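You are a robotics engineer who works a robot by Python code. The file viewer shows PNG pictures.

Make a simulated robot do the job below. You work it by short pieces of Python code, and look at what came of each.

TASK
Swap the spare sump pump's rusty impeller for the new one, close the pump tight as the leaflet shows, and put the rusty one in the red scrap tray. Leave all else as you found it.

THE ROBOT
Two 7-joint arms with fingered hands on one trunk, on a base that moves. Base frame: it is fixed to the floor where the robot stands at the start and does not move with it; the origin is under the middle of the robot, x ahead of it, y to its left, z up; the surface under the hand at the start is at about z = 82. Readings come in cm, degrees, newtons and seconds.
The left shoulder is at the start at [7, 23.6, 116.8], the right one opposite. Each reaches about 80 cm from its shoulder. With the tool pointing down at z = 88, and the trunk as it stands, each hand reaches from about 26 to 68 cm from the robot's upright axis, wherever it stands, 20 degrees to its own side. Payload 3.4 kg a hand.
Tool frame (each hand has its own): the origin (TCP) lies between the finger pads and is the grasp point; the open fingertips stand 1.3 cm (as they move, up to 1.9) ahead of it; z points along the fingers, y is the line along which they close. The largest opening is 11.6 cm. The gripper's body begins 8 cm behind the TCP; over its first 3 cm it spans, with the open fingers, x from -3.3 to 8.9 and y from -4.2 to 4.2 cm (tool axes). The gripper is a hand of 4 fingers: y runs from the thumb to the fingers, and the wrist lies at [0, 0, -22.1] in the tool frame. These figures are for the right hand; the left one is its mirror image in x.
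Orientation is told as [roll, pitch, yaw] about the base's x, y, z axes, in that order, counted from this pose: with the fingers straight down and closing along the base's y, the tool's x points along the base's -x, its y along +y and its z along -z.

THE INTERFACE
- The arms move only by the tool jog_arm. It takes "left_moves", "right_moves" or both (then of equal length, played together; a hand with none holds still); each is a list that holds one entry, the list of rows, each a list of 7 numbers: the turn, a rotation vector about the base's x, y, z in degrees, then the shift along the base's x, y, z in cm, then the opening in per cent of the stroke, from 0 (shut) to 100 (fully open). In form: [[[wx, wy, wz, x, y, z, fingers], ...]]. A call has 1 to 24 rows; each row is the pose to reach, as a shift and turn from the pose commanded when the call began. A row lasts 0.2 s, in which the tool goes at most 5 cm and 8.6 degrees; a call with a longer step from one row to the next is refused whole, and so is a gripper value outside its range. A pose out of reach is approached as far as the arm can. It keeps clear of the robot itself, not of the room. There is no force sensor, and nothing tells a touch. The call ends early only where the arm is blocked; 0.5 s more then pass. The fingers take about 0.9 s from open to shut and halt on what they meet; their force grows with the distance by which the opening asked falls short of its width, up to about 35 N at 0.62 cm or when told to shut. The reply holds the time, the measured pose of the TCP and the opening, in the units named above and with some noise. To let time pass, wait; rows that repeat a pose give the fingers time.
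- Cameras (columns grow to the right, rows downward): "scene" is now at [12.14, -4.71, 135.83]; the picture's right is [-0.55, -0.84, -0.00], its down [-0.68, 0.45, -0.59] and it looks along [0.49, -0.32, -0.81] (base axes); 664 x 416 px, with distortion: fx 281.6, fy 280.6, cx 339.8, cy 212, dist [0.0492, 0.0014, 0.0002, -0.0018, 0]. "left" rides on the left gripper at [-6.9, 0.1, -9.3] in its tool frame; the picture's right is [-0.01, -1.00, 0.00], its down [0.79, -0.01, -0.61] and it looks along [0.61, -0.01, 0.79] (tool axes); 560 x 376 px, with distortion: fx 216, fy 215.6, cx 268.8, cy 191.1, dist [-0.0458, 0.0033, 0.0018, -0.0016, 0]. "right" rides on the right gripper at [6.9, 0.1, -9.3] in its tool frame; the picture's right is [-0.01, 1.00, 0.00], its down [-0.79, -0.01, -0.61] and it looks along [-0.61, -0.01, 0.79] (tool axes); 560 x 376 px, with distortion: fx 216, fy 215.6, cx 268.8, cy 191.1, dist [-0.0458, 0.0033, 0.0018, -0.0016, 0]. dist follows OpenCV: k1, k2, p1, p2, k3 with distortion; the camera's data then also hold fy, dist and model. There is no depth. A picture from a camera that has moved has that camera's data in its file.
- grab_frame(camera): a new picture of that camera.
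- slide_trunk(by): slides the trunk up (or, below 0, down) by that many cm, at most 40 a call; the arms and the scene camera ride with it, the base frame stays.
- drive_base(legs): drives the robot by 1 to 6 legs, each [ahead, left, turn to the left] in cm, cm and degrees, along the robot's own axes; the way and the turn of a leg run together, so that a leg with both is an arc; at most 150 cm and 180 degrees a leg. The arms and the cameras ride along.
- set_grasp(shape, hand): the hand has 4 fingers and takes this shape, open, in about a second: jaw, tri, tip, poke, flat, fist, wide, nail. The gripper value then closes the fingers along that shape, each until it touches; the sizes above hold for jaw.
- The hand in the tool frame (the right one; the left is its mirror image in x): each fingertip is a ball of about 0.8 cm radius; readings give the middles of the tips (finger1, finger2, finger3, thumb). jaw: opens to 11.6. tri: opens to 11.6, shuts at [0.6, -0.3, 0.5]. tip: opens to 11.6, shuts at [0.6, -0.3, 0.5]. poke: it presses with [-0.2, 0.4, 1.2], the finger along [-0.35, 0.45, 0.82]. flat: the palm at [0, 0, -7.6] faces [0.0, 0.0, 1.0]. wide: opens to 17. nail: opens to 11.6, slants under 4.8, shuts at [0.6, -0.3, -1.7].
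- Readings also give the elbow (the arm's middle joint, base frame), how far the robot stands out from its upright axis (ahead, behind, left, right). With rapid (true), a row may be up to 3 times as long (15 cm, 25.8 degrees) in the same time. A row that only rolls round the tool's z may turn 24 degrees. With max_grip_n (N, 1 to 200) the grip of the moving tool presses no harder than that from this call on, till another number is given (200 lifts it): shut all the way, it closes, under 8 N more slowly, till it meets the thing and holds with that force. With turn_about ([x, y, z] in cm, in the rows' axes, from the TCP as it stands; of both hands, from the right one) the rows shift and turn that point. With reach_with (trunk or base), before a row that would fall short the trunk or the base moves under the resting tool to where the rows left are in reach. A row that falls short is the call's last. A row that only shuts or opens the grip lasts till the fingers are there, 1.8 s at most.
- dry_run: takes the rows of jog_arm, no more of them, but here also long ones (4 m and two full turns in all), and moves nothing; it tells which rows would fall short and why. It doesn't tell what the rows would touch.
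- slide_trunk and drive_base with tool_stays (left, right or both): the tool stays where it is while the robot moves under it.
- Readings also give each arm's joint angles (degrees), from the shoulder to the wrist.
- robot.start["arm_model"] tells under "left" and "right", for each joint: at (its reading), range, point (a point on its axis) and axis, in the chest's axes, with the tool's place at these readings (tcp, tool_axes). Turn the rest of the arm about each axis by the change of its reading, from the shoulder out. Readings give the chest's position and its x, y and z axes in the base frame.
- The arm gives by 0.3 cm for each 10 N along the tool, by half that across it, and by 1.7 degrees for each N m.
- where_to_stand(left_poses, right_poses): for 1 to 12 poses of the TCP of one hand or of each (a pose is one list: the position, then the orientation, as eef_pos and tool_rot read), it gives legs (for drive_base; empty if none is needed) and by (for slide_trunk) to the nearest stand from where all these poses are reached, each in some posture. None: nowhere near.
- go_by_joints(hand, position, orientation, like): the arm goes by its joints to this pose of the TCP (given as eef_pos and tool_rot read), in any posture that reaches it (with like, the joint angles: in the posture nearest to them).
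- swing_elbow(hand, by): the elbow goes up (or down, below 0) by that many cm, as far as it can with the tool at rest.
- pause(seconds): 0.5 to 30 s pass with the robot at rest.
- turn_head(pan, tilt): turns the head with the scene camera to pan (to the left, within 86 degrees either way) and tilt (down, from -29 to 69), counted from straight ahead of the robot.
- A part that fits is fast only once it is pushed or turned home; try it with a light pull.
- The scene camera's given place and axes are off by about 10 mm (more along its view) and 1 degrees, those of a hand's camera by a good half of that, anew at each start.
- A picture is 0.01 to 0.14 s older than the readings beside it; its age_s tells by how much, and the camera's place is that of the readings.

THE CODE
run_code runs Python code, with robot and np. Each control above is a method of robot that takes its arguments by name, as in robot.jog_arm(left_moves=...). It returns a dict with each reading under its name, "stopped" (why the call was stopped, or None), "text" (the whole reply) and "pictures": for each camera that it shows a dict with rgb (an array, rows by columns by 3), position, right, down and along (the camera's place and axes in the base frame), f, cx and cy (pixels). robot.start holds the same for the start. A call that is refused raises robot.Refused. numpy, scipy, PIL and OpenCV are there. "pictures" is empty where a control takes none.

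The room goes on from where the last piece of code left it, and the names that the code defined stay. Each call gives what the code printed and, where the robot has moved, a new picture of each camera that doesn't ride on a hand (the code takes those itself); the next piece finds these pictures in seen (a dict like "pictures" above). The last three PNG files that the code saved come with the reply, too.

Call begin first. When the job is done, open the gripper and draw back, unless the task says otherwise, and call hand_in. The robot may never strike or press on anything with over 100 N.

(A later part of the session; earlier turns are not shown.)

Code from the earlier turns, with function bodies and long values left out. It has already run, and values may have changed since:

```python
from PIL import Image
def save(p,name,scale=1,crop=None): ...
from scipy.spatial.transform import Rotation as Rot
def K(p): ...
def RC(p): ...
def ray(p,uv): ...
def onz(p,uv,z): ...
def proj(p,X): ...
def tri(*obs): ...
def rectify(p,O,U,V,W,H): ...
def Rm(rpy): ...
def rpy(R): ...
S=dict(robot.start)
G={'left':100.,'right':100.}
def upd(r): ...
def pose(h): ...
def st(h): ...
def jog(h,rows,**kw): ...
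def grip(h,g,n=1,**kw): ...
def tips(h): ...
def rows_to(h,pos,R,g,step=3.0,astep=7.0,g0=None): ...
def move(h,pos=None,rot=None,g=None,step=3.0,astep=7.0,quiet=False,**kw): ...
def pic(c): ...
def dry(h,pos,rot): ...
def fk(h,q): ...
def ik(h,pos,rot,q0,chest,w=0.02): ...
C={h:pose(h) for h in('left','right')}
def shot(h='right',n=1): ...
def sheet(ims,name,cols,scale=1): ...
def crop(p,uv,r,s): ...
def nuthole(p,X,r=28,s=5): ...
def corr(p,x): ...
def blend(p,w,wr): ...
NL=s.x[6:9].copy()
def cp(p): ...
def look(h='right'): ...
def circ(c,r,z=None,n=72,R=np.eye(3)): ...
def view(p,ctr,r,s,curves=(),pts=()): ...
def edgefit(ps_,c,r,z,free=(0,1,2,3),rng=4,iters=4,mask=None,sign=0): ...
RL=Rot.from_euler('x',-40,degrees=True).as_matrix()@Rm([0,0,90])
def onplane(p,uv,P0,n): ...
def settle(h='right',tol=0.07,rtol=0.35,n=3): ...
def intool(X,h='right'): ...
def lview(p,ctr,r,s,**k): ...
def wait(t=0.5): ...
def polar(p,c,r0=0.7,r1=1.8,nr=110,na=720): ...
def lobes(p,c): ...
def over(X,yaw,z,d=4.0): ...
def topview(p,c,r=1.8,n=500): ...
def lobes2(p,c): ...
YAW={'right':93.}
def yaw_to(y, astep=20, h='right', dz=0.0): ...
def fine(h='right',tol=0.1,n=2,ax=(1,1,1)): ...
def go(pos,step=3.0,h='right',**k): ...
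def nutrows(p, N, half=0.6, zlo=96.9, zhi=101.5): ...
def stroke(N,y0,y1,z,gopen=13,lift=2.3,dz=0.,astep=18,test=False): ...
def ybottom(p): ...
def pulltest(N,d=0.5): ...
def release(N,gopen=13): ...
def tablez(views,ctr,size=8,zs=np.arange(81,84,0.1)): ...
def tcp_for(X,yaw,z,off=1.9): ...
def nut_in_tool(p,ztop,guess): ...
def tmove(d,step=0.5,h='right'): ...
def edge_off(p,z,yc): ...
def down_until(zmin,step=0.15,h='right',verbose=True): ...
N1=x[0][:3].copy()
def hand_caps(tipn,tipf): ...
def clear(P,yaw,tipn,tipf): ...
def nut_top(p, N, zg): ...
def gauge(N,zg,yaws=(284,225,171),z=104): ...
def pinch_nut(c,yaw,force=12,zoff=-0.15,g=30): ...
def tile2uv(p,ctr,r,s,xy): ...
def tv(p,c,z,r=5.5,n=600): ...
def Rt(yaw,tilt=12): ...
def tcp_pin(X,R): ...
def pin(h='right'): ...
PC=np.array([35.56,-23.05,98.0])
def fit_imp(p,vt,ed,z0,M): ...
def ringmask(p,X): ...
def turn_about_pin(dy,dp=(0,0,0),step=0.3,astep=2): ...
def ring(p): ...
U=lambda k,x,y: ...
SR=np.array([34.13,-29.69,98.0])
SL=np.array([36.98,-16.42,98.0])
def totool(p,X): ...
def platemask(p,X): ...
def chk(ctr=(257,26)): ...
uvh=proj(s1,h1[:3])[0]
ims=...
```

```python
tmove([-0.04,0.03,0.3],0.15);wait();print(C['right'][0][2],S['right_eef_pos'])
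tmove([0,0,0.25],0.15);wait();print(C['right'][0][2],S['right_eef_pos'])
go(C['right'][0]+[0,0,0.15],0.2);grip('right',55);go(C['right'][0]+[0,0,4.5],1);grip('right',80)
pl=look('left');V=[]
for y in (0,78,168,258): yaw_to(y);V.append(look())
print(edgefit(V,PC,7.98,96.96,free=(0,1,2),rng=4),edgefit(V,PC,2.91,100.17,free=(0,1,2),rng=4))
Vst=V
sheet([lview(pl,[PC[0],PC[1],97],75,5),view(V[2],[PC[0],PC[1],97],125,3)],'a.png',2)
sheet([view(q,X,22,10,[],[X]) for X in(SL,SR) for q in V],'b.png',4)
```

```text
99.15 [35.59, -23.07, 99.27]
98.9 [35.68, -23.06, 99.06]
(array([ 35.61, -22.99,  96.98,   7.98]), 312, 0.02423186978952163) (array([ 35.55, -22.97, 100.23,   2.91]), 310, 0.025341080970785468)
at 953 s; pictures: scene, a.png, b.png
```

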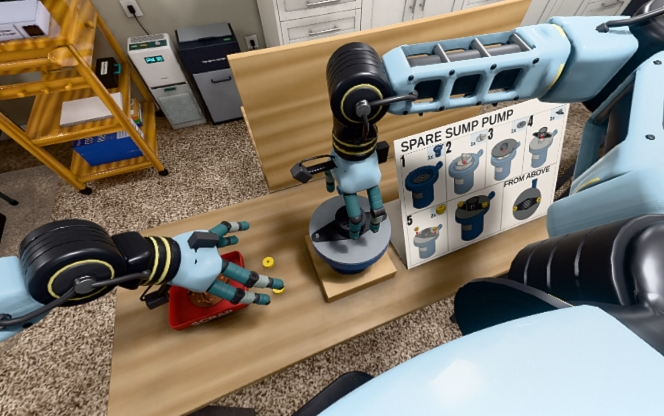

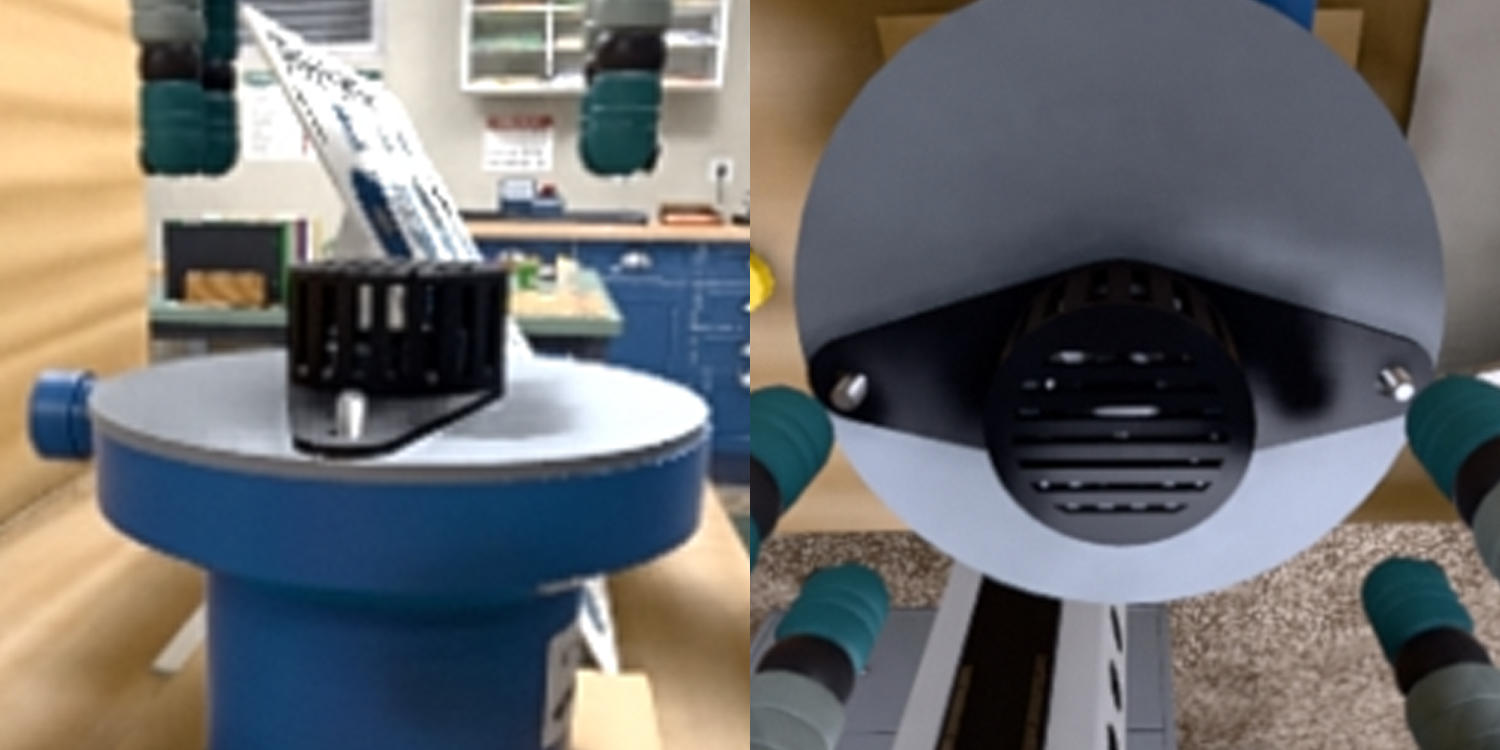

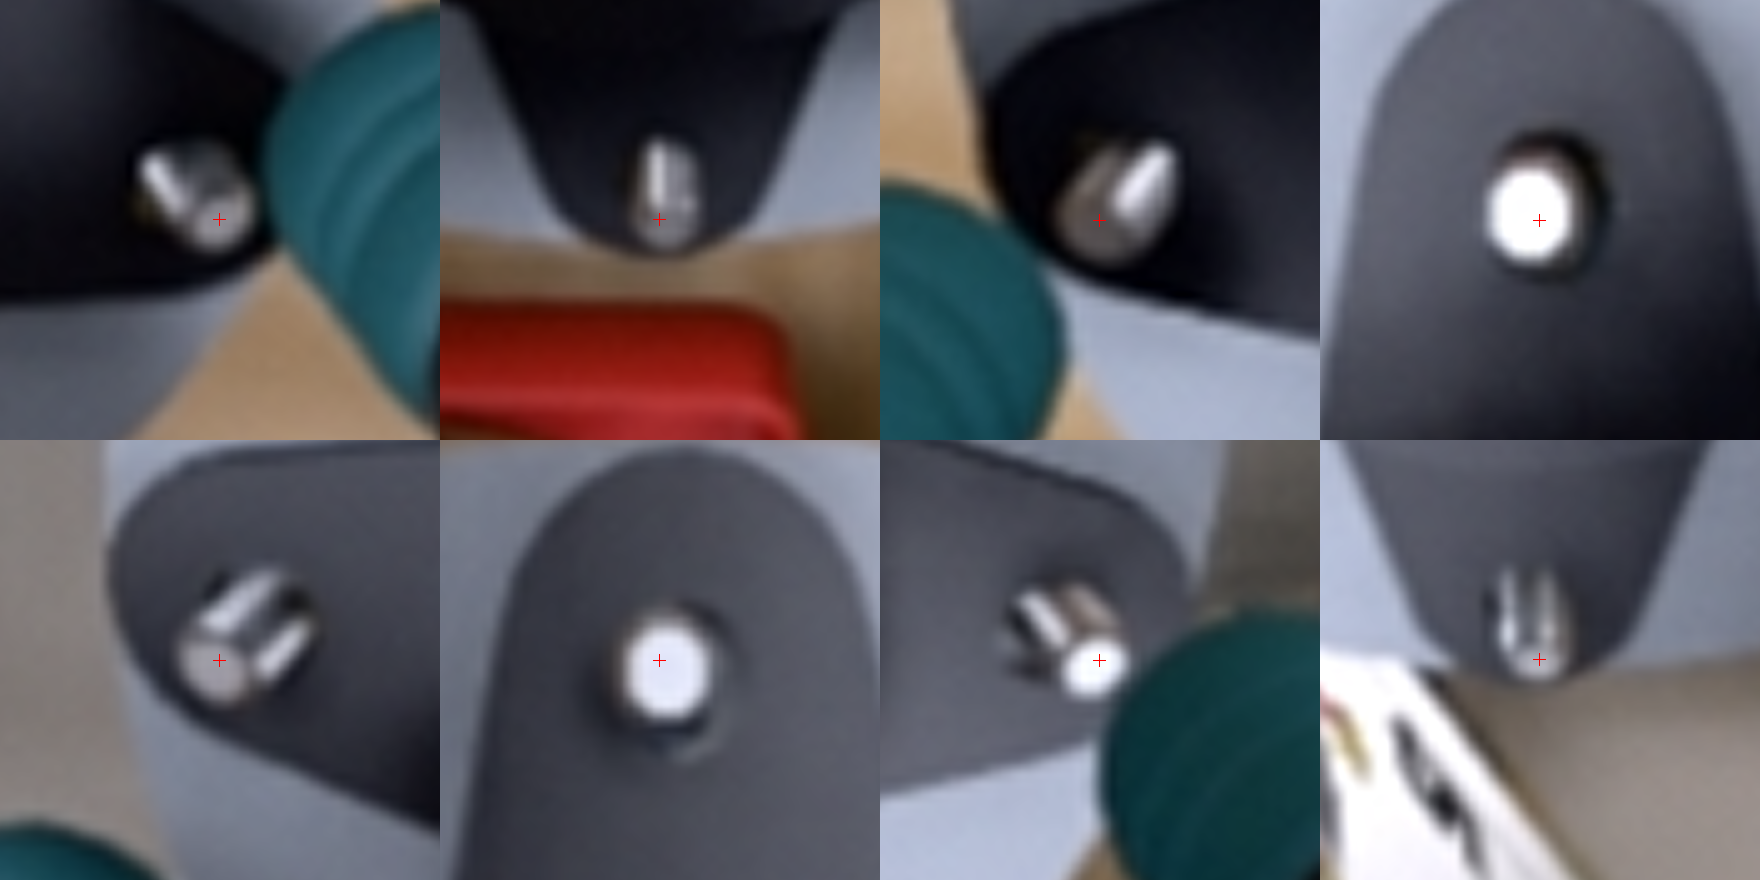

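```python
COV=edgefit(Vst,PC,7.98,96.96,free=(0,1,2),rng=4)[0];CAG=edgefit(Vst,PC,2.91,100.17,free=(0,1,2),rng=4)[0]
c3=SL;Us=lambda k,X,x,y:(Vst[k],tile2uv(Vst[k],X,22,10,(x%440,y%440)))
SLs=tri(Us(0,SL,217,219),Us(1,SL,667,222),Us(2,SL,1093,226),Us(3,SL,1531,214));SRs=tri(Us(0,SR,214,668),Us(1,SR,667,666),Us(2,SR,1092,666),Us(3,SR,1538,660));print(SLs,SRs)
SLs=SLs[0];SRs=SRs[0]
move('left',[40,12,106],RL,quiet=True);move('left',[42,28,108],RL,quiet=True)
yaw_to(168);grip('right',30);go([37,-12,105],3);go(tcp_for(N1,168,101),3);go(tcp_for(N1,168,88),2.5);print(S['right_elbow'])
N1[2]=83.65
p0=pinch_nut(N1,168,zoff=-0.12);p1=look();st('right')
go(C['right'][0]+[0,0,2],0.5);p2=look()
sheet([view(q,(268,160),60,4) for q in(p0,p1,p2)],'a.png',3)
for q in (p1,p2):
    x=edgefit([q],q['tp']+q['tR']@[1.9,0,0],1.23,q['tp'][2]+0.12,free=(0,1),rng=4)[0];print(totool(q,x[:3]))
```

```text
(array([ 36.95, -16.4 ,  98.03]), [0.05, 0.03, 0.03, 0.02]) (array([ 34.13, -29.65,  98.08]), [0.06, 0.03, 0.04, 0.02])
[32.91, -32.33, 122.94]
nut in tool [ 1.83  0.01 -0.05]
[ 1.86  1.84  0.48  1.87 -1.6   0.32] 1.18
right pos [43.02, -6.6, 83.59] rot [0.2, 0.0, 168.1] gap 1.22 j [85.7, 21.9, -117.5, 94.0, -96.7, 61.4, -3.3]
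[ 1.96  0.18 -0.12]
[ 1.94  0.18 -0.12]
at 976 s; pictures: scene, a.png
```

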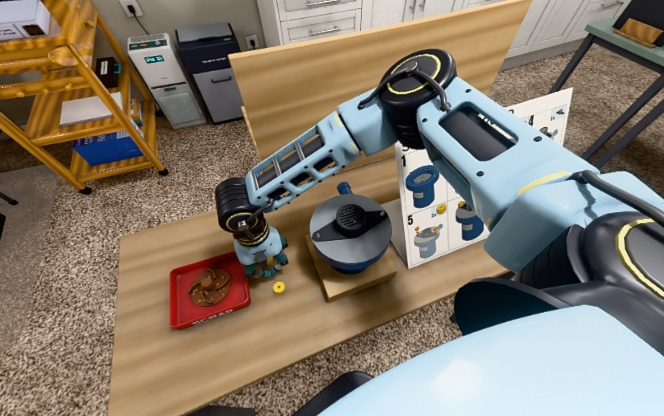

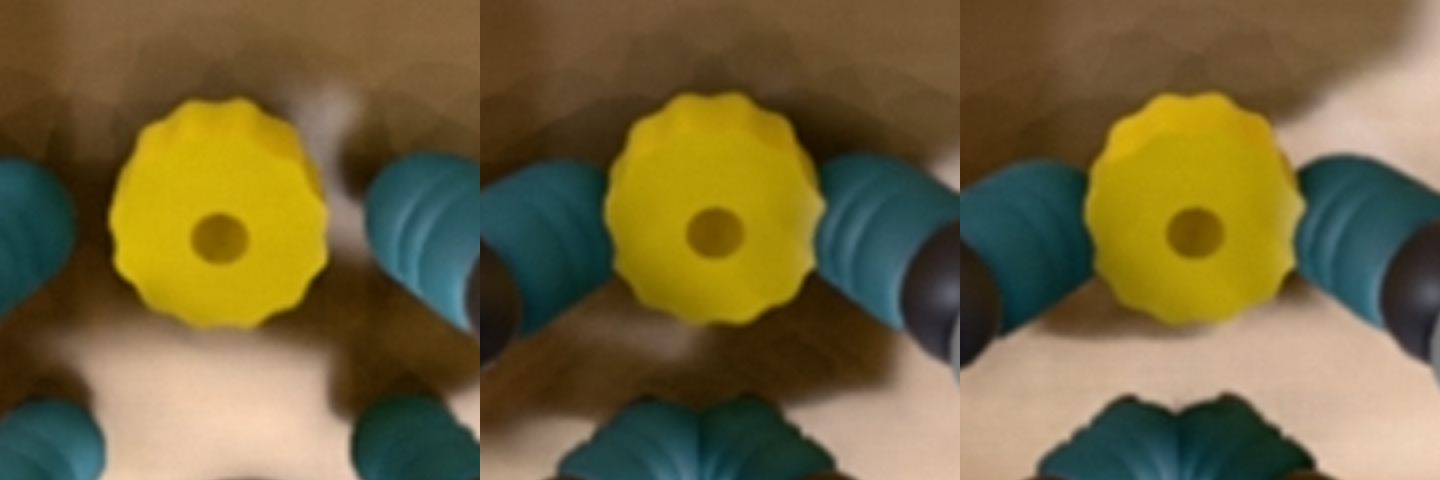

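```python
NT=np.array([1.93,0.18,-0.09])
def nut_tcp(Sx,yaw,ztop): 
    R=Rm([0,0,yaw]);return np.array([Sx[0],Sx[1],ztop])-R@NT
go(tcp_for(N1,168,102),2.5);yaw_to(120,12);go(nut_tcp(SLs,120,102.5),2);go(nut_tcp(SLs,120,100.0),0.8);fine()
move('left',[40,10,104],RL,quiet=True);move('left',[38,-3,98.5],RL,quiet=True)
def unocc(p,X):
    # is the ray from the camera to X free of the fingers and the nut?
    t=totool(p,X);c=totool(p,p['position']);caps=np.vstack([hand_caps(1.75,0.5)[:96],[[1.9,0.1,0.4,1.5]]])
    d=(t-c)/np.linalg.norm(t-c);v=caps[:,:3]-c;dist=np.linalg.norm(v-np.outer(v@d,d),axis=1)
    return (dist-caps[:,3]).min()>0.35
def pump_off(p):
    a=edgefit([p],COV,7.98,COV[2],free=(0,1,2),rng=3,mask=unocc);b=edgefit([p],CAG,2.91,CAG[2],free=(0,1,2),rng=3,mask=unocc)
    return a[0][:3]-COV[:3],a[1:],b[0][:3]-CAG[:3],b[1:]
p=look();pl=pic('left');st('right');print(pump_off(p));print('stud in tool',totool(p,SLs))
sheet([view(p,(280,150),150,2.6,[circ(COV[:3],7.98),circ(CAG[:3],2.91)]),lview(pl,[SL[0],SL[1],98.6],30,13)],'a.png',2)
```

```text
right pos [36.1, -14.75, 99.85] rot [0.0, -0.2, 120.1] gap 1.23 j [108.0, 49.4, -113.5, 128.6, -86.7, 75.2, 46.3]
(array([ 0.  ,  0.01, -0.08]), (28, 0.01996165850628495), array([-0.04, -0.04, -0.08]), (51, 0.006522847325292069))
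stud in tool [1.86 0.1  1.82]
at 987 s; pictures: scene, a.png
```

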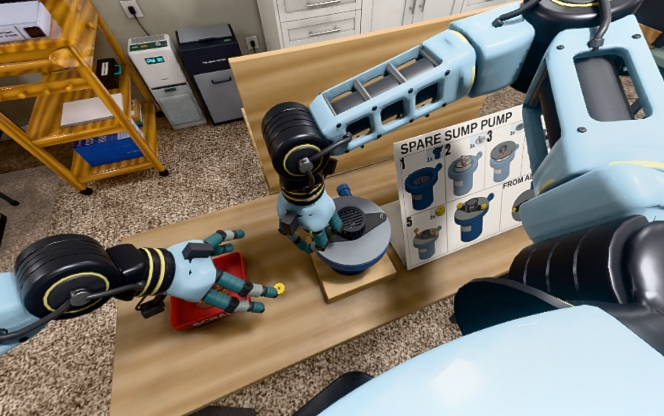

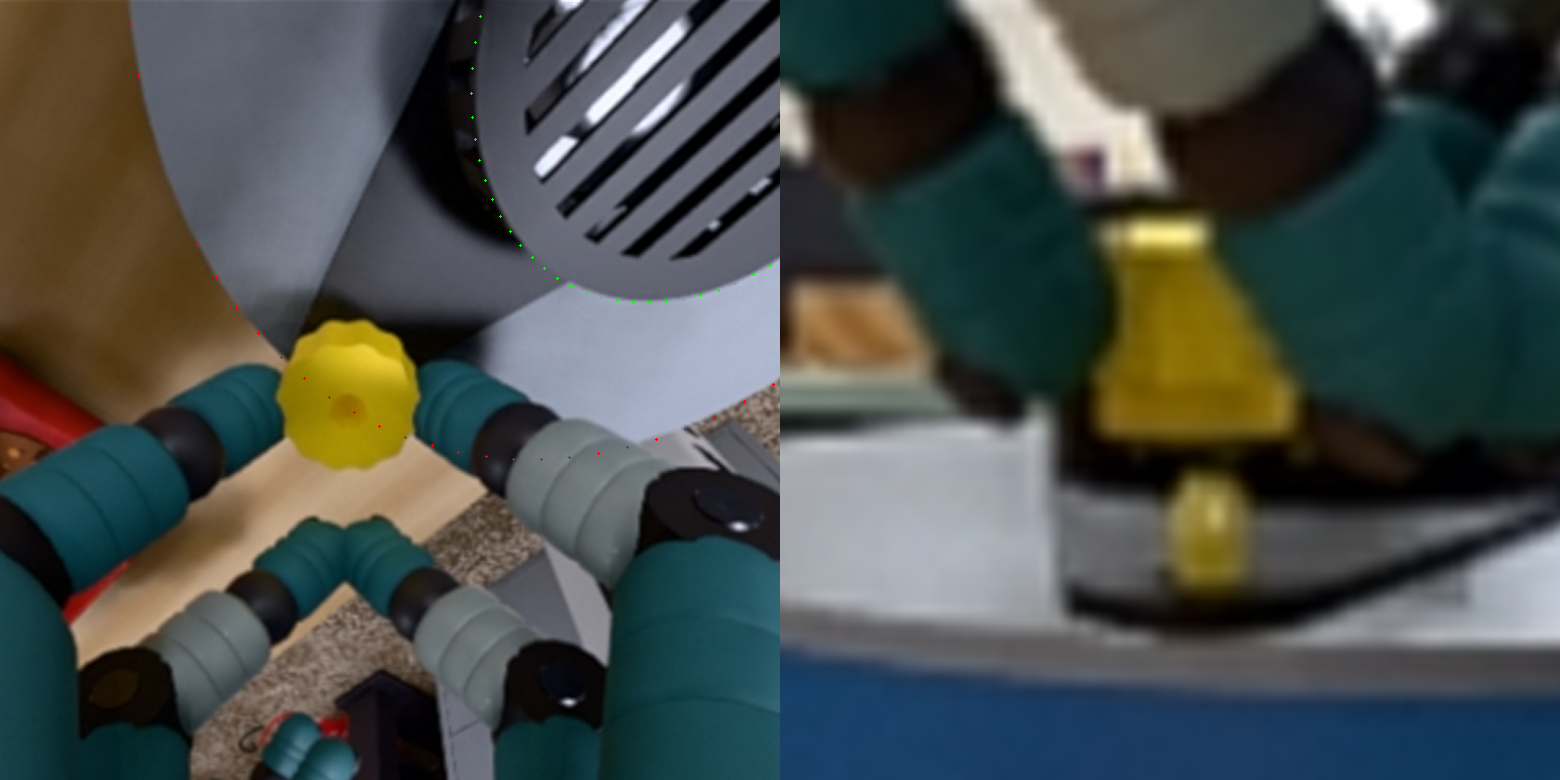

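```python
def nutchk(Sx,left=True):
    p=look();o=pump_off(p);off=o[2] if o[3][0]>25 else o[0]
    t=totool(p,Sx+off);e=p['tR']@np.r_[(t-NT)[:2],0]
    print('cmd z',round(C['right'][0][2],2),S['right_eef_pos'],'stud in tool',t,'err base',e[:2],'offs',o[0],o[2],o[1][0],o[3][0])
    ims=[view(p,(268,155),36,6.5)]
    if left: ims.append(lview(pic('left'),[SL[0],SL[1],98.4],18,13))
    return e,t,ims
go(C['right'][0]+[-0.06,0.05,-0.22],0.15);e,t,ims=nutchk(SLs)
sheet(ims,'a.png',2)
```

```text
cmd z 99.69 [36.22, -14.86, 99.71] stud in tool [1.85 0.12 1.72] err base [0.01 0.1 ] offs [ 0.15 -0.1  -0.04] [ 0.09 -0.12 -0.05] 28 51
at 988 s; pictures: scene, a.png
```

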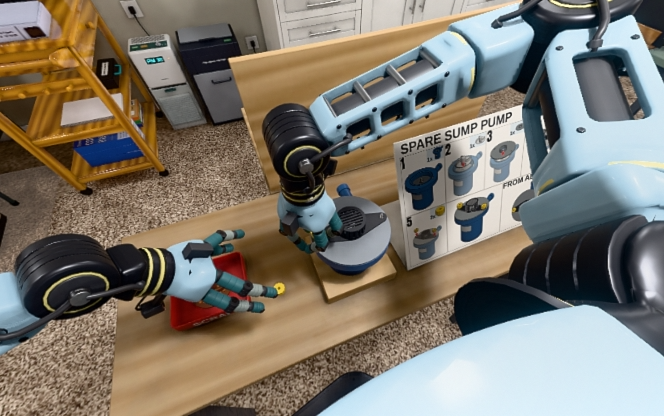

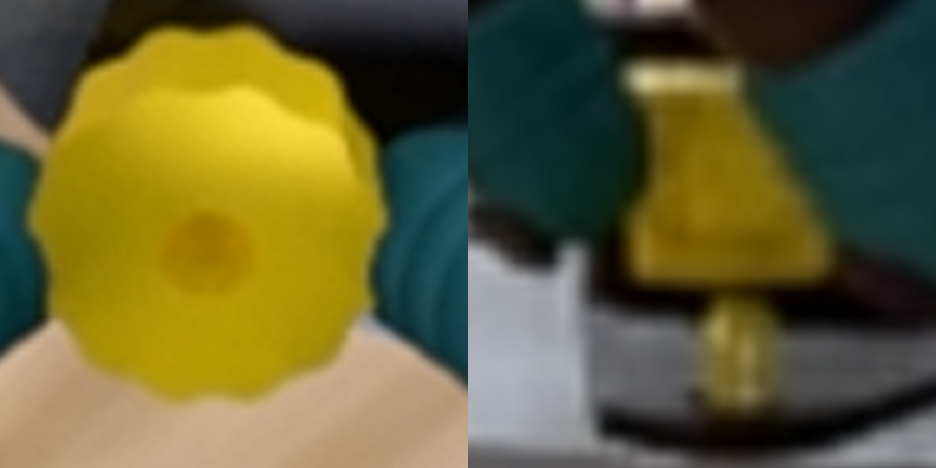

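```python
allims=[]
go(C['right'][0]+[-0.05,0.08,-0.2],0.15);e,t,ims=nutchk(SLs);allims+=ims
go(C['right'][0]+[0.5*e[0],0.5*e[1],-0.25],0.15);e,t,ims=nutchk(SLs);allims+=ims
sheet(allims,'a.png',2)
```

```text
cmd z 99.49 [36.08, -14.65, 99.5] stud in tool [2.02 0.12 1.52] err base [ 0.09 -0.04] offs [ 0.1  -0.03 -0.04] [ 0.04 -0.05 -0.05] 26 50
cmd z 99.24 [36.08, -14.61, 99.27] stud in tool [2.05 0.23 1.26] err base [ 0.02 -0.13] offs [ 0.02 -0.06 -0.02] [-0.04 -0.1  -0.03] 27 49
at 991 s; pictures: scene, a.png
```

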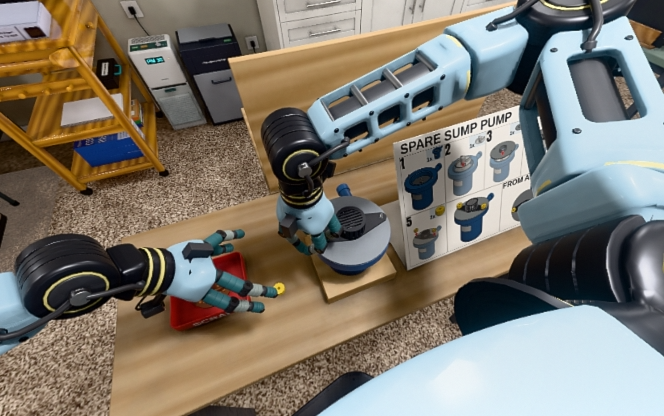

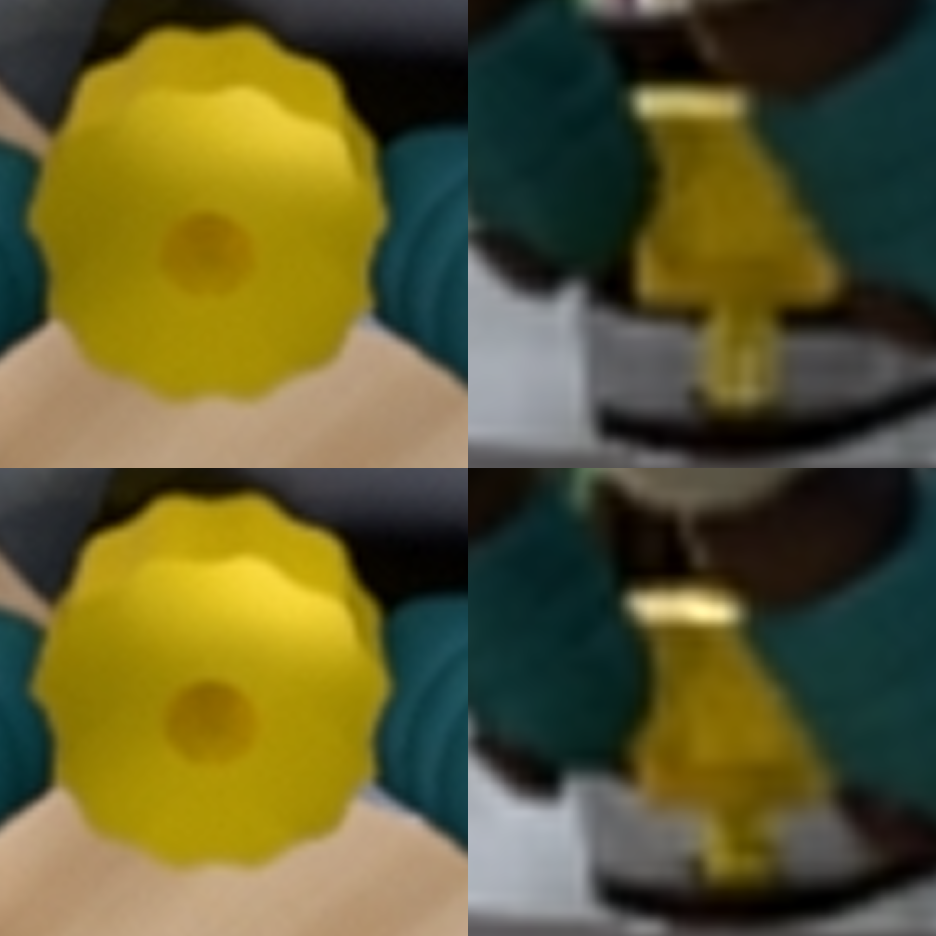

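```python
def arc(dy,piv,dz=0.,astep=6,h='right'):
    # turn about a vertical axis through the tool point piv
    n=int(np.ceil(abs(dy)/astep));done=0
    while done<n:
        m=min(24,n-done);p0,Rc=C[h];v=Rc@np.array(piv,float);rows=[]
        for i in range(1,m+1):
            a=dy*i/n;Rz=Rot.from_euler('z',a,degrees=True).as_matrix();d=v-Rz@v+[0,0,dz*i/n];rows.append([0,0,a,*d,G[h]])
        r=jog(h,rows);C[h]=(p0+d,Rz@Rc);YAW[h]+=a;done+=m
        if r.get('stopped') or 'short' in r['text']: print(r['text']);return False
    return True
go(C['right'][0]+[0,-0.07,-0.25],0.15);e,t,ims=nutchk(SLs);allims=ims
arc(-85,NT,dz=-0.05);wait();st('right')
p=look();allims+=[view(p,(268,155),36,6.5),lview(pic('left'),[SL[0],SL[1],98.4],18,13)]
go(C['right'][0]+[0,0,0.35],0.2);p=look();st('right');allims+=[view(p,(268,155),36,6.5),lview(pic('left'),[SL[0],SL[1],98.4],18,13)]
go(C['right'][0]+[0,0,-0.3],0.2)
sheet(allims,'a.png',2)
```

```text
cmd z 98.99 [36.09, -14.63, 99.03] stud in tool [2.04 0.16 1.02] err base [ 0.07 -0.09] offs [ 0.08 -0.04 -0.03] [ 0.02 -0.07 -0.03] 26 49
right pos [38.63, -15.3, 98.89] rot [0.1, 0.1, 35.0] gap 1.3 j [107.4, 48.3, -114.8, 123.2, -86.4, 74.1, 126.9]
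right pos [38.6, -15.36, 99.14] rot [0.2, 0.0, 35.0] gap 1.29 j [107.7, 48.7, -114.7, 123.7, -86.4, 74.1, 127.0]
at 999 s; pictures: scene, a.png
```

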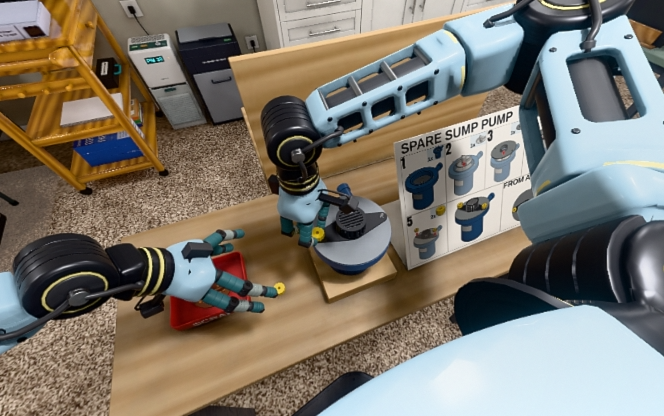

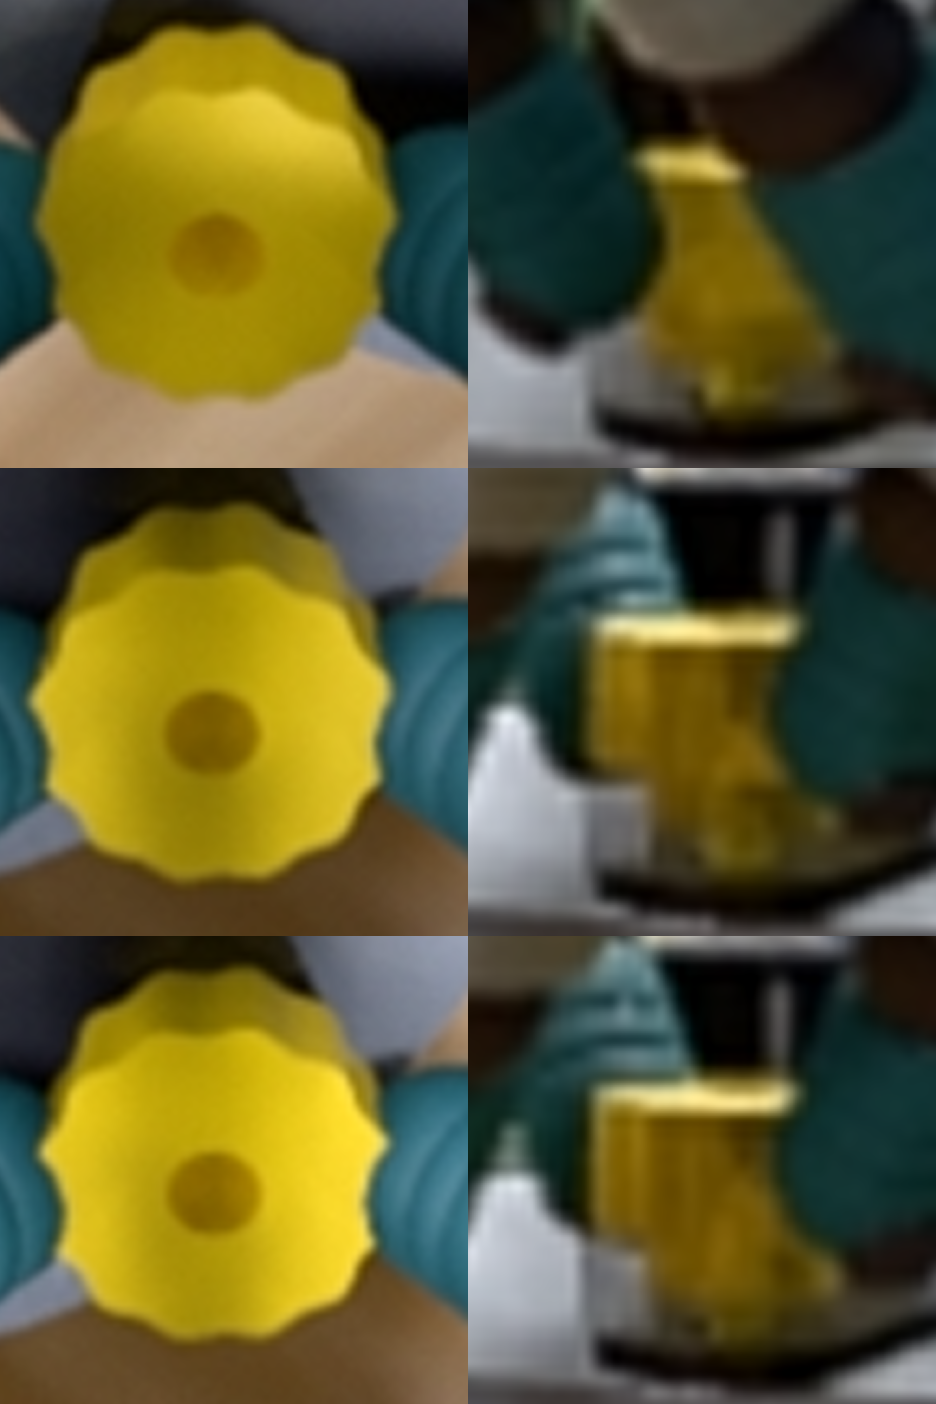

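```python
grip('right',30);go(C['right'][0]+[0,0,2.8],1);grip('right',13,max_grip_n=200)
move('left',[38,-4,100],RL,quiet=True)
NL2=np.array([36.97,-16.41,99.1]);NR2=np.array([34.13,-29.67,99.1])
go([NL2[0],NL2[1],101.7]);pl=look('left');print(nutrows(pl,NL))
ims=[lview(pl,NL,30,8)];zL=99.1
for k in range(4):
    pp,t=stroke(NL2,282,-8,zL,dz=-0.08);zL-=0.08;pl=look('left');print(k,pp,t[:,1],nutrows(pl,NL)[0],S['right_elbow']);ims.append(lview(pl,NL,30,8))
sheet(ims,'a.png',3)
```

```text
(np.float64(99.29), np.float64(97.01))
0 [36.98, -16.41, 99.22] [ 0.5   0.37 -0.51 -0.41] 99.17 [24.89, -43.86, 129.14]
1 [36.93, -16.46, 99.02] [ 0.36  0.4  -0.24 -0.16] 99.07 [24.72, -44.32, 127.57]
2 [36.83, -16.48, 98.9] [ 0.36  0.28 -0.26 -0.11] 99.0 [24.97, -44.37, 126.27]
3 [37.07, -16.54, 98.76] [ 0.49  0.41 -0.2  -0.01] 98.93 [24.69, -44.67, 124.91]
at 1068 s; pictures: scene, a.png
```

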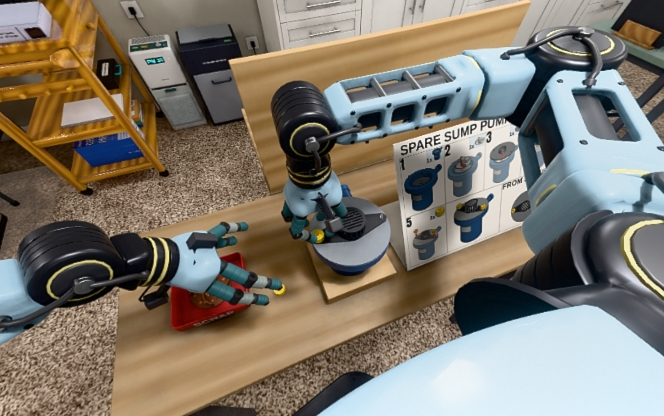

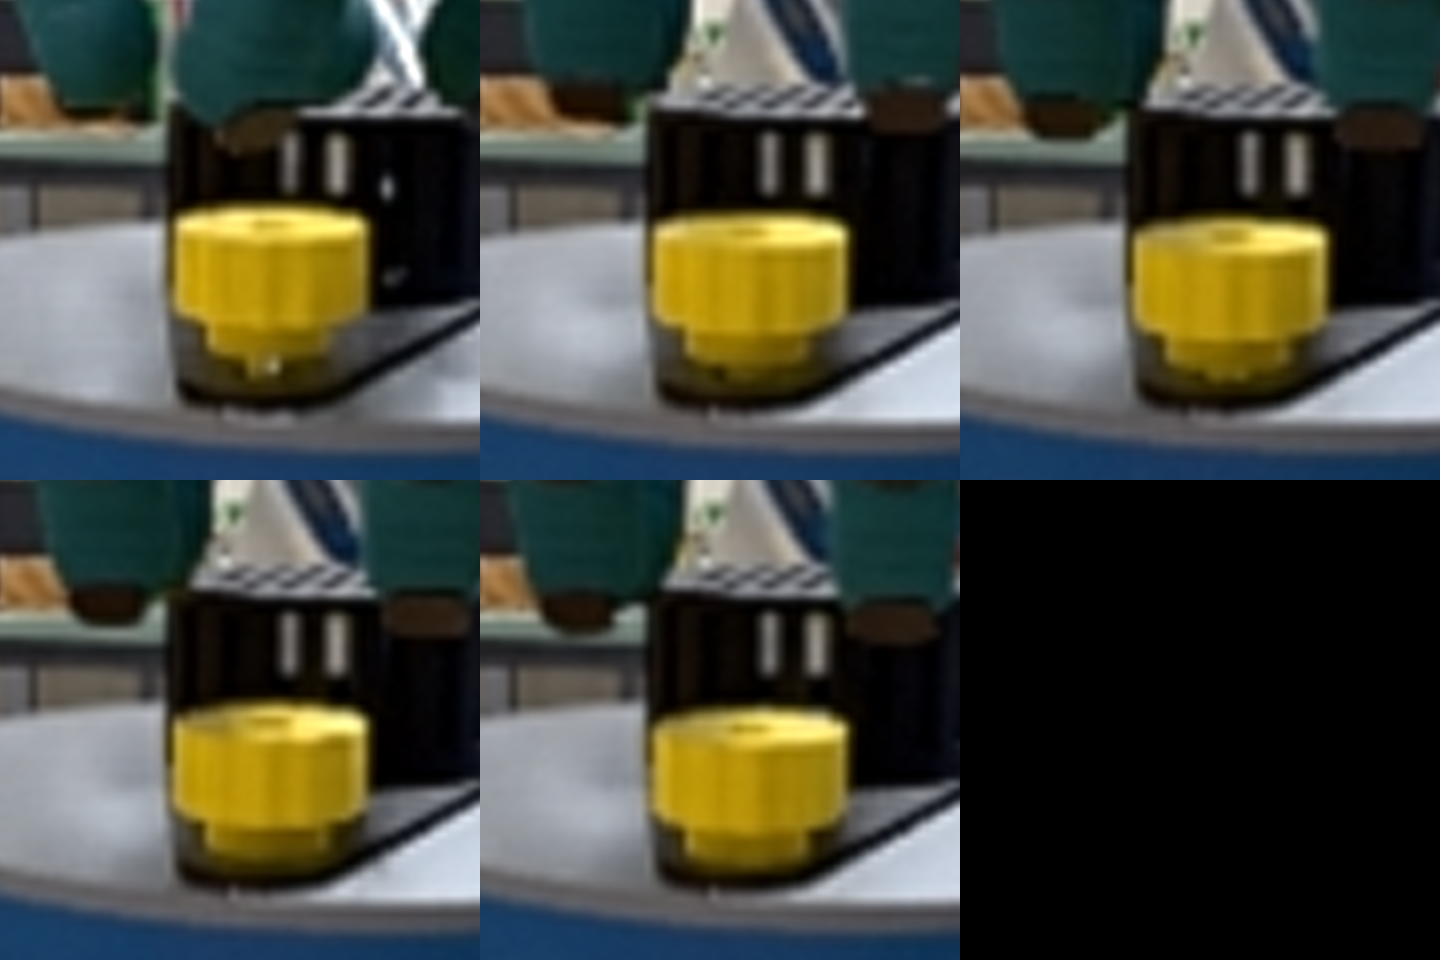

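```python
move('left',[40,12,106],RL,quiet=True);move('left',[42,28,108],RL,quiet=True)
go([37,-15,104],2);yaw_to(168);r=upd(robot.swing_elbow(hand='right',by=5));print(S['right_elbow'])
N2=np.array([38.2,-6.08,83.65]);grip('right',30)
go(tcp_for(N2,168,101),3);print(S['right_elbow']);go(tcp_for(N2,168,88),2.5);print(S['right_elbow'])
go(tcp_for(N2,168,86),1.5);fine(n=1);go(tcp_for(N2,168,83.53),0.8);fine()
for k in range(3):
    p0=look();cb,ct=nut_in_tool(p0,83.65,N2);print('nut in tool',ct)
    d=np.array([ct[0]-1.92,ct[1]-0.03,0])
    if np.abs(d).max()<0.06: break
    tmove(np.clip(d*0.7,-.4,.4))
grip('right',0,max_grip_n=12);p1=look();print(tips('right')[[0,3]].ravel());st('right')
zt=83.65-p1['tp'][2]
go(C['right'][0]+[0,0,2],0.5);p2=look()
sheet([view(q,(268,160),60,4) for q in(p0,p1,p2)],'a.png',3)
for q in (p1,p2):
    x=edgefit([q],q['tp']+q['tR']@[1.9,0,0],1.23,q['tp'][2]+0.1,free=(0,1),rng=4)[0];print(totool(q,x[:3]),zt)
```

```text
[26.04, -43.51, 124.06]
[31.27, -35.89, 122.43]
[30.42, -35.41, 116.7]
nut in tool [ 1.92  0.07 -0.06]
[ 1.94  1.75  0.42  1.92 -1.77  0.42]
right pos [36.36, -5.63, 83.62] rot [0.3, 0.0, 167.6] gap 1.47 j [68.6, 28.4, -102.6, 106.6, -115.5, 74.9, 6.3]
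[ 1.88  0.01 -0.1 ] 0.030000000000001137
[ 1.83  0.03 -0.1 ] 0.030000000000001137
at 1089 s; pictures: scene, a.png
```

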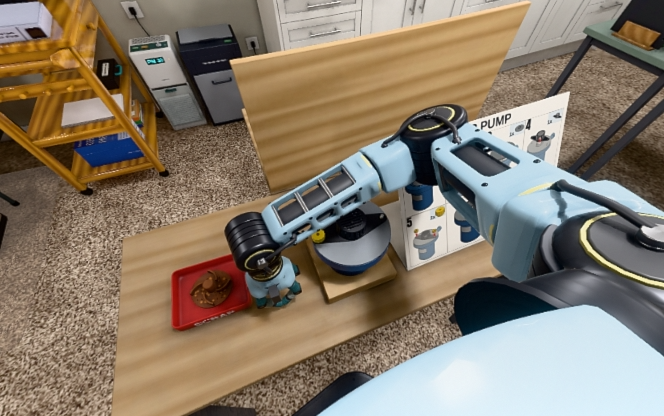

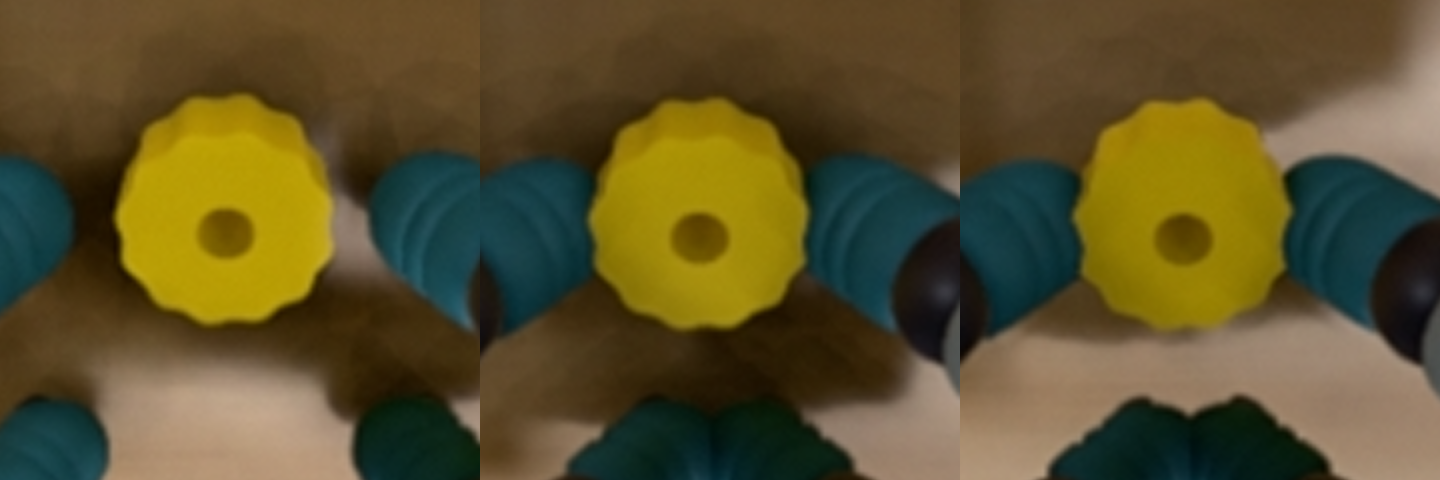

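```python
NT=np.array([1.87,0.03,-0.06])
print([clear(nut_tcp(SRs,228,z),228,1.75,0.5) for z in (104,102,100.5,99.1)])
print([(y,clear(nut_tcp(SRs,y,99.1),y,1.75,0.5),clear(nut_tcp(SRs,y,99.1),y,2.3,2.3)) for y in (215,205,195,185,178,170)])
go(tcp_for(N2,168,103.5),2.5);go([36,-15,104],2.5);yaw_to(228,12);go(nut_tcp(SRs,228,104),2);print(S['right_elbow'])
go(nut_tcp(SRs,228,100.0),0.8);fine()
e,t,ims=nutchk(SRs,False);p=look()
Image.fromarray(view(p,(280,170),180,3,[circ(COV[:3],7.98),circ(CAG[:3],2.91)])).save('a.png')
```

```text
[(np.float64(2.4), np.float64(3.8)), (np.float64(1.7), np.float64(2.6)), (np.float64(1.4), np.float64(2.3)), (np.float64(1.2), np.float64(2.1))]
[(215, (np.float64(0.5), np.float64(1.5)), (np.float64(0.3), np.float64(1.3))), (205, (np.float64(0.4), np.float64(1.0)), (np.float64(0.2), np.float64(0.8))), (195, (np.float64(0.8), np.float64(0.6)), (np.float64(0.6), np.float64(0.3))), (185, (np.float64(1.3), np.float64(0.3)), (np.float64(1.1), np.float64(-0.0))), (178, (np.float64(1.7), np.float64(0.2)), (np.float64(1.5), np.float64(-0.2))), (170, (np.float64(2.0), np.float64(0.1)), (np.float64(1.8), np.float64(-0.3)))]
[9.19, -51.0, 125.17]
cmd z 99.94 [32.9, -31.06, 100.0] stud in tool [1.78 0.05 1.93] err base [-0.05 -0.08] offs [ 0.01 -0.13 -0.02] [ 0.   -0.12 -0.01] 27 43
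at 1101 s; pictures: scene, a.png
```

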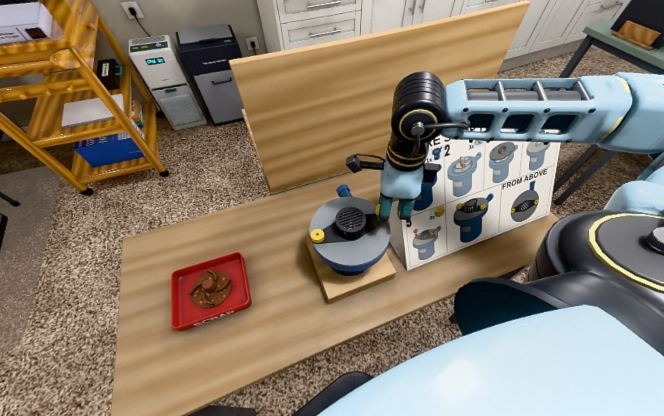

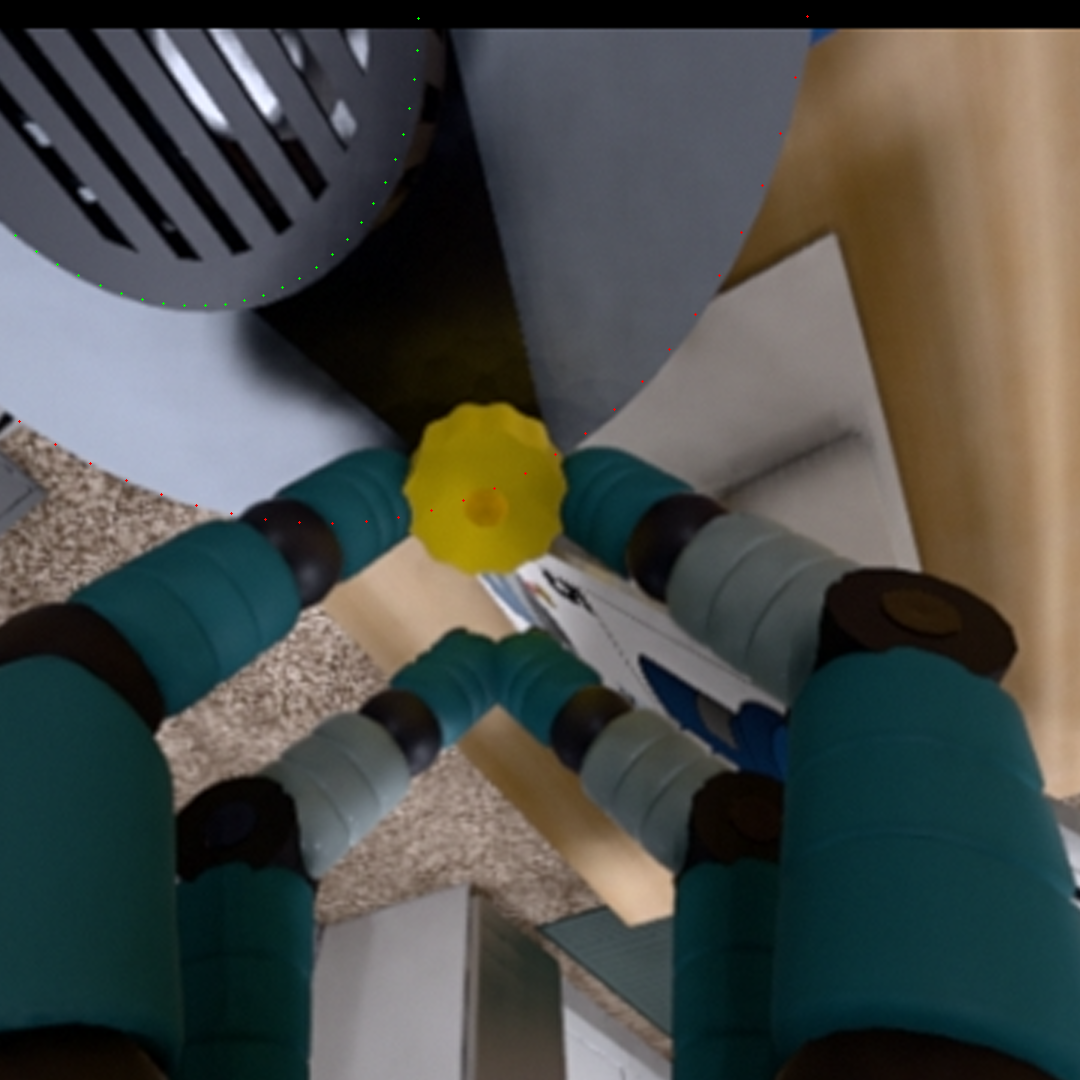

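```python
allims=ims
for dz in (-0.27,-0.22,-0.22):
    go(C['right'][0]+[0.6*e[0],0.6*e[1],dz],0.15);e,t,ims=nutchk(SRs,False);allims+=ims
sheet(allims,'a.png',4)
```

```text
cmd z 99.67 [32.76, -31.01, 99.77] stud in tool [1.88 0.09 1.69] err base [ 0.05 -0.03] offs [-0.05 -0.03 -0.02] [-0.04 -0.02 -0.  ] 26 42
cmd z 99.45 [33.03, -31.08, 99.55] stud in tool [ 1.81 -0.    1.44] err base [-0.07 -0.03] offs [ 0.14 -0.08  0.04] [ 0.11 -0.09  0.03] 25 43
cmd z 99.23 [32.83, -30.96, 99.35] stud in tool [1.84 0.04 1.25] err base [-0.01 -0.03] offs [-0.03  0.02  0.01] [-0.04  0.02  0.01] 24 41
at 1104 s; pictures: scene, a.png
```

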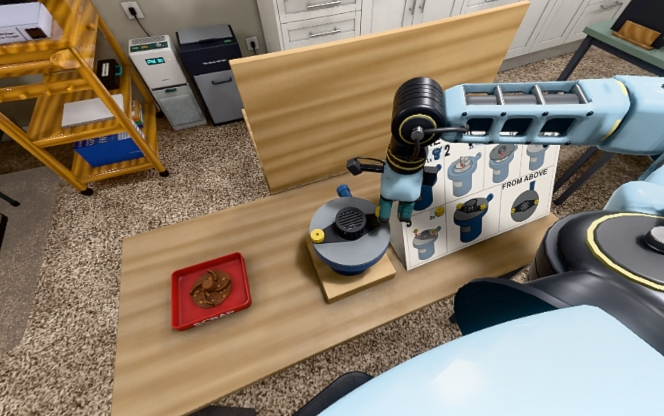

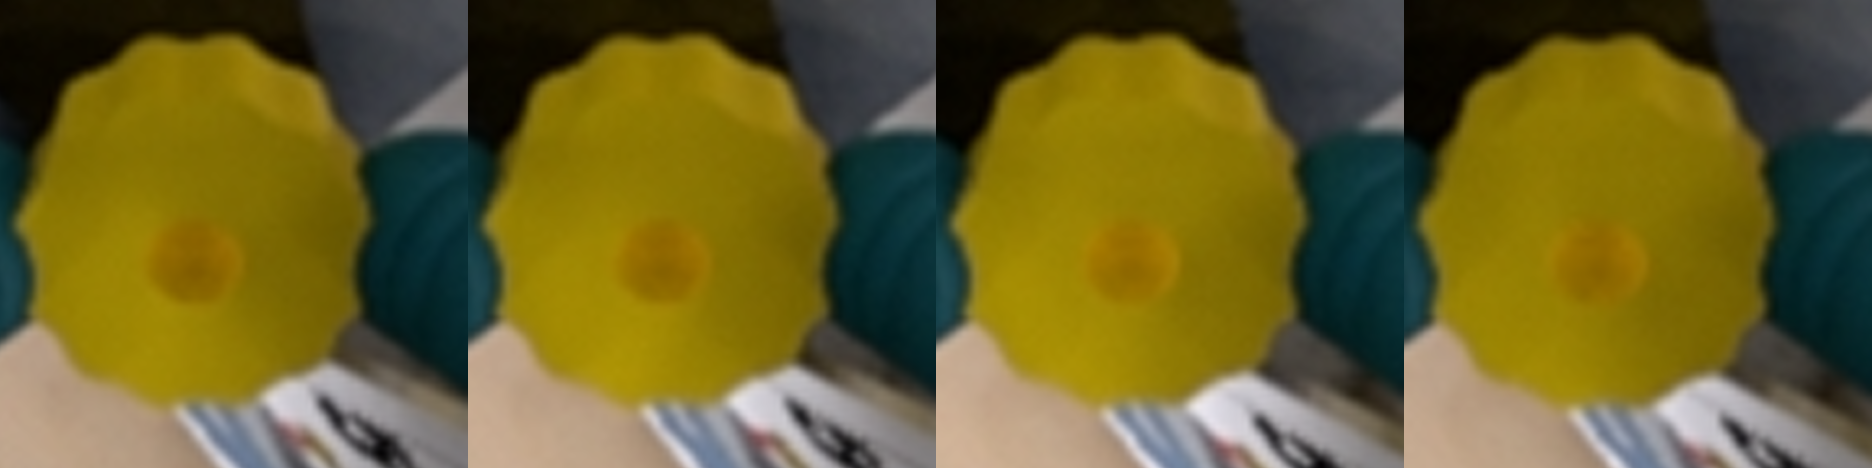

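```python
go(C['right'][0]+[0,0,-0.3],0.15);e,t,allims=nutchk(SRs,False)
arc(-44,NT,dz=-0.03);e,t,ims=nutchk(SRs,False);allims+=ims
go(C['right'][0]+[0,0,0.45],0.2);e,t,ims=nutchk(SRs,False);allims+=ims
go(C['right'][0]+[0,0,-0.4],0.2);e,t,ims=nutchk(SRs,False);allims+=ims
sheet(allims,'a.png',4)
```

```text
cmd z 98.93 [32.78, -31.09, 99.01] stud in tool [1.94 0.02 0.98] err base [0.04 0.06] offs [-0.01 -0.01 -0.04] [-0.04 -0.01 -0.06] 24 41
cmd z 98.9 [32.06, -29.79, 98.91] stud in tool [2.04 0.23 0.75] err base [ 0.19 -0.19] offs [-0.08 -0.07 -0.09] [-0.01 -0.24  0.07] 22 30
Traceback (most recent call last):
  File "code88", line 3, in nutchk
    p=look();o=pump_off(p);off=o[2] if o[3][0]>25 else o[0]
               ~~~~~~~~^^^
  File "code87", line 13, in pump_off
    a=edgefit([p],COV,7.98,COV[2],free=(0,1,2),rng=3,mask=unocc);b=edgefit([p],CAG,2.91,CAG[2],free=(0,1,2),rng=3,mask=unocc)
                                                                   ~~~~~~~^^^^^^^^^^^^^^^^^^^^^^^^^^^^^^^^^^^^^^^^^^^^^^^^^^^
  File "code13", line 44, in edgefit
    ss=least_squares(ff,x[free],loss='cauchy',f_scale=0.04);x[free]=ss.x;rng=max(2,rng*0.7)
  File "code13", line 42, in ff
    xx=x.copy();xx[free]=y;P=O+D*((xx[2]-O[:,2])/D[:,2])[:,None]
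                                         ~^^^^^
IndexError: too many indices for array: array is 1-dimensional, but 2 were indexed
at 1110 s; pictures: scene
```

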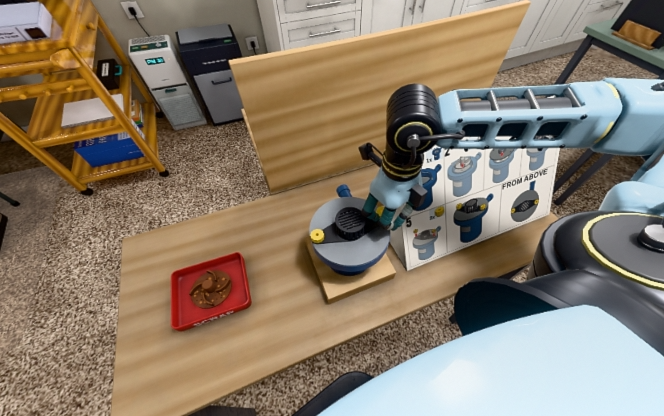

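```python
p=look();st('right');print(C['right'][0]);allims+=[view(p,(268,155),36,6.5)]
sheet(allims,'a.png',3);save(p,'b.png',2)
```

```text
right pos [32.27, -29.9, 99.02] rot [0.1, -0.4, -176.1] gap 1.38 j [71.5, 88.7, -79.5, 138.2, -96.1, 85.3, -44.2]
[ 32.22 -29.83  99.35]
at 1110 s; pictures: scene, a.png, b.png
```

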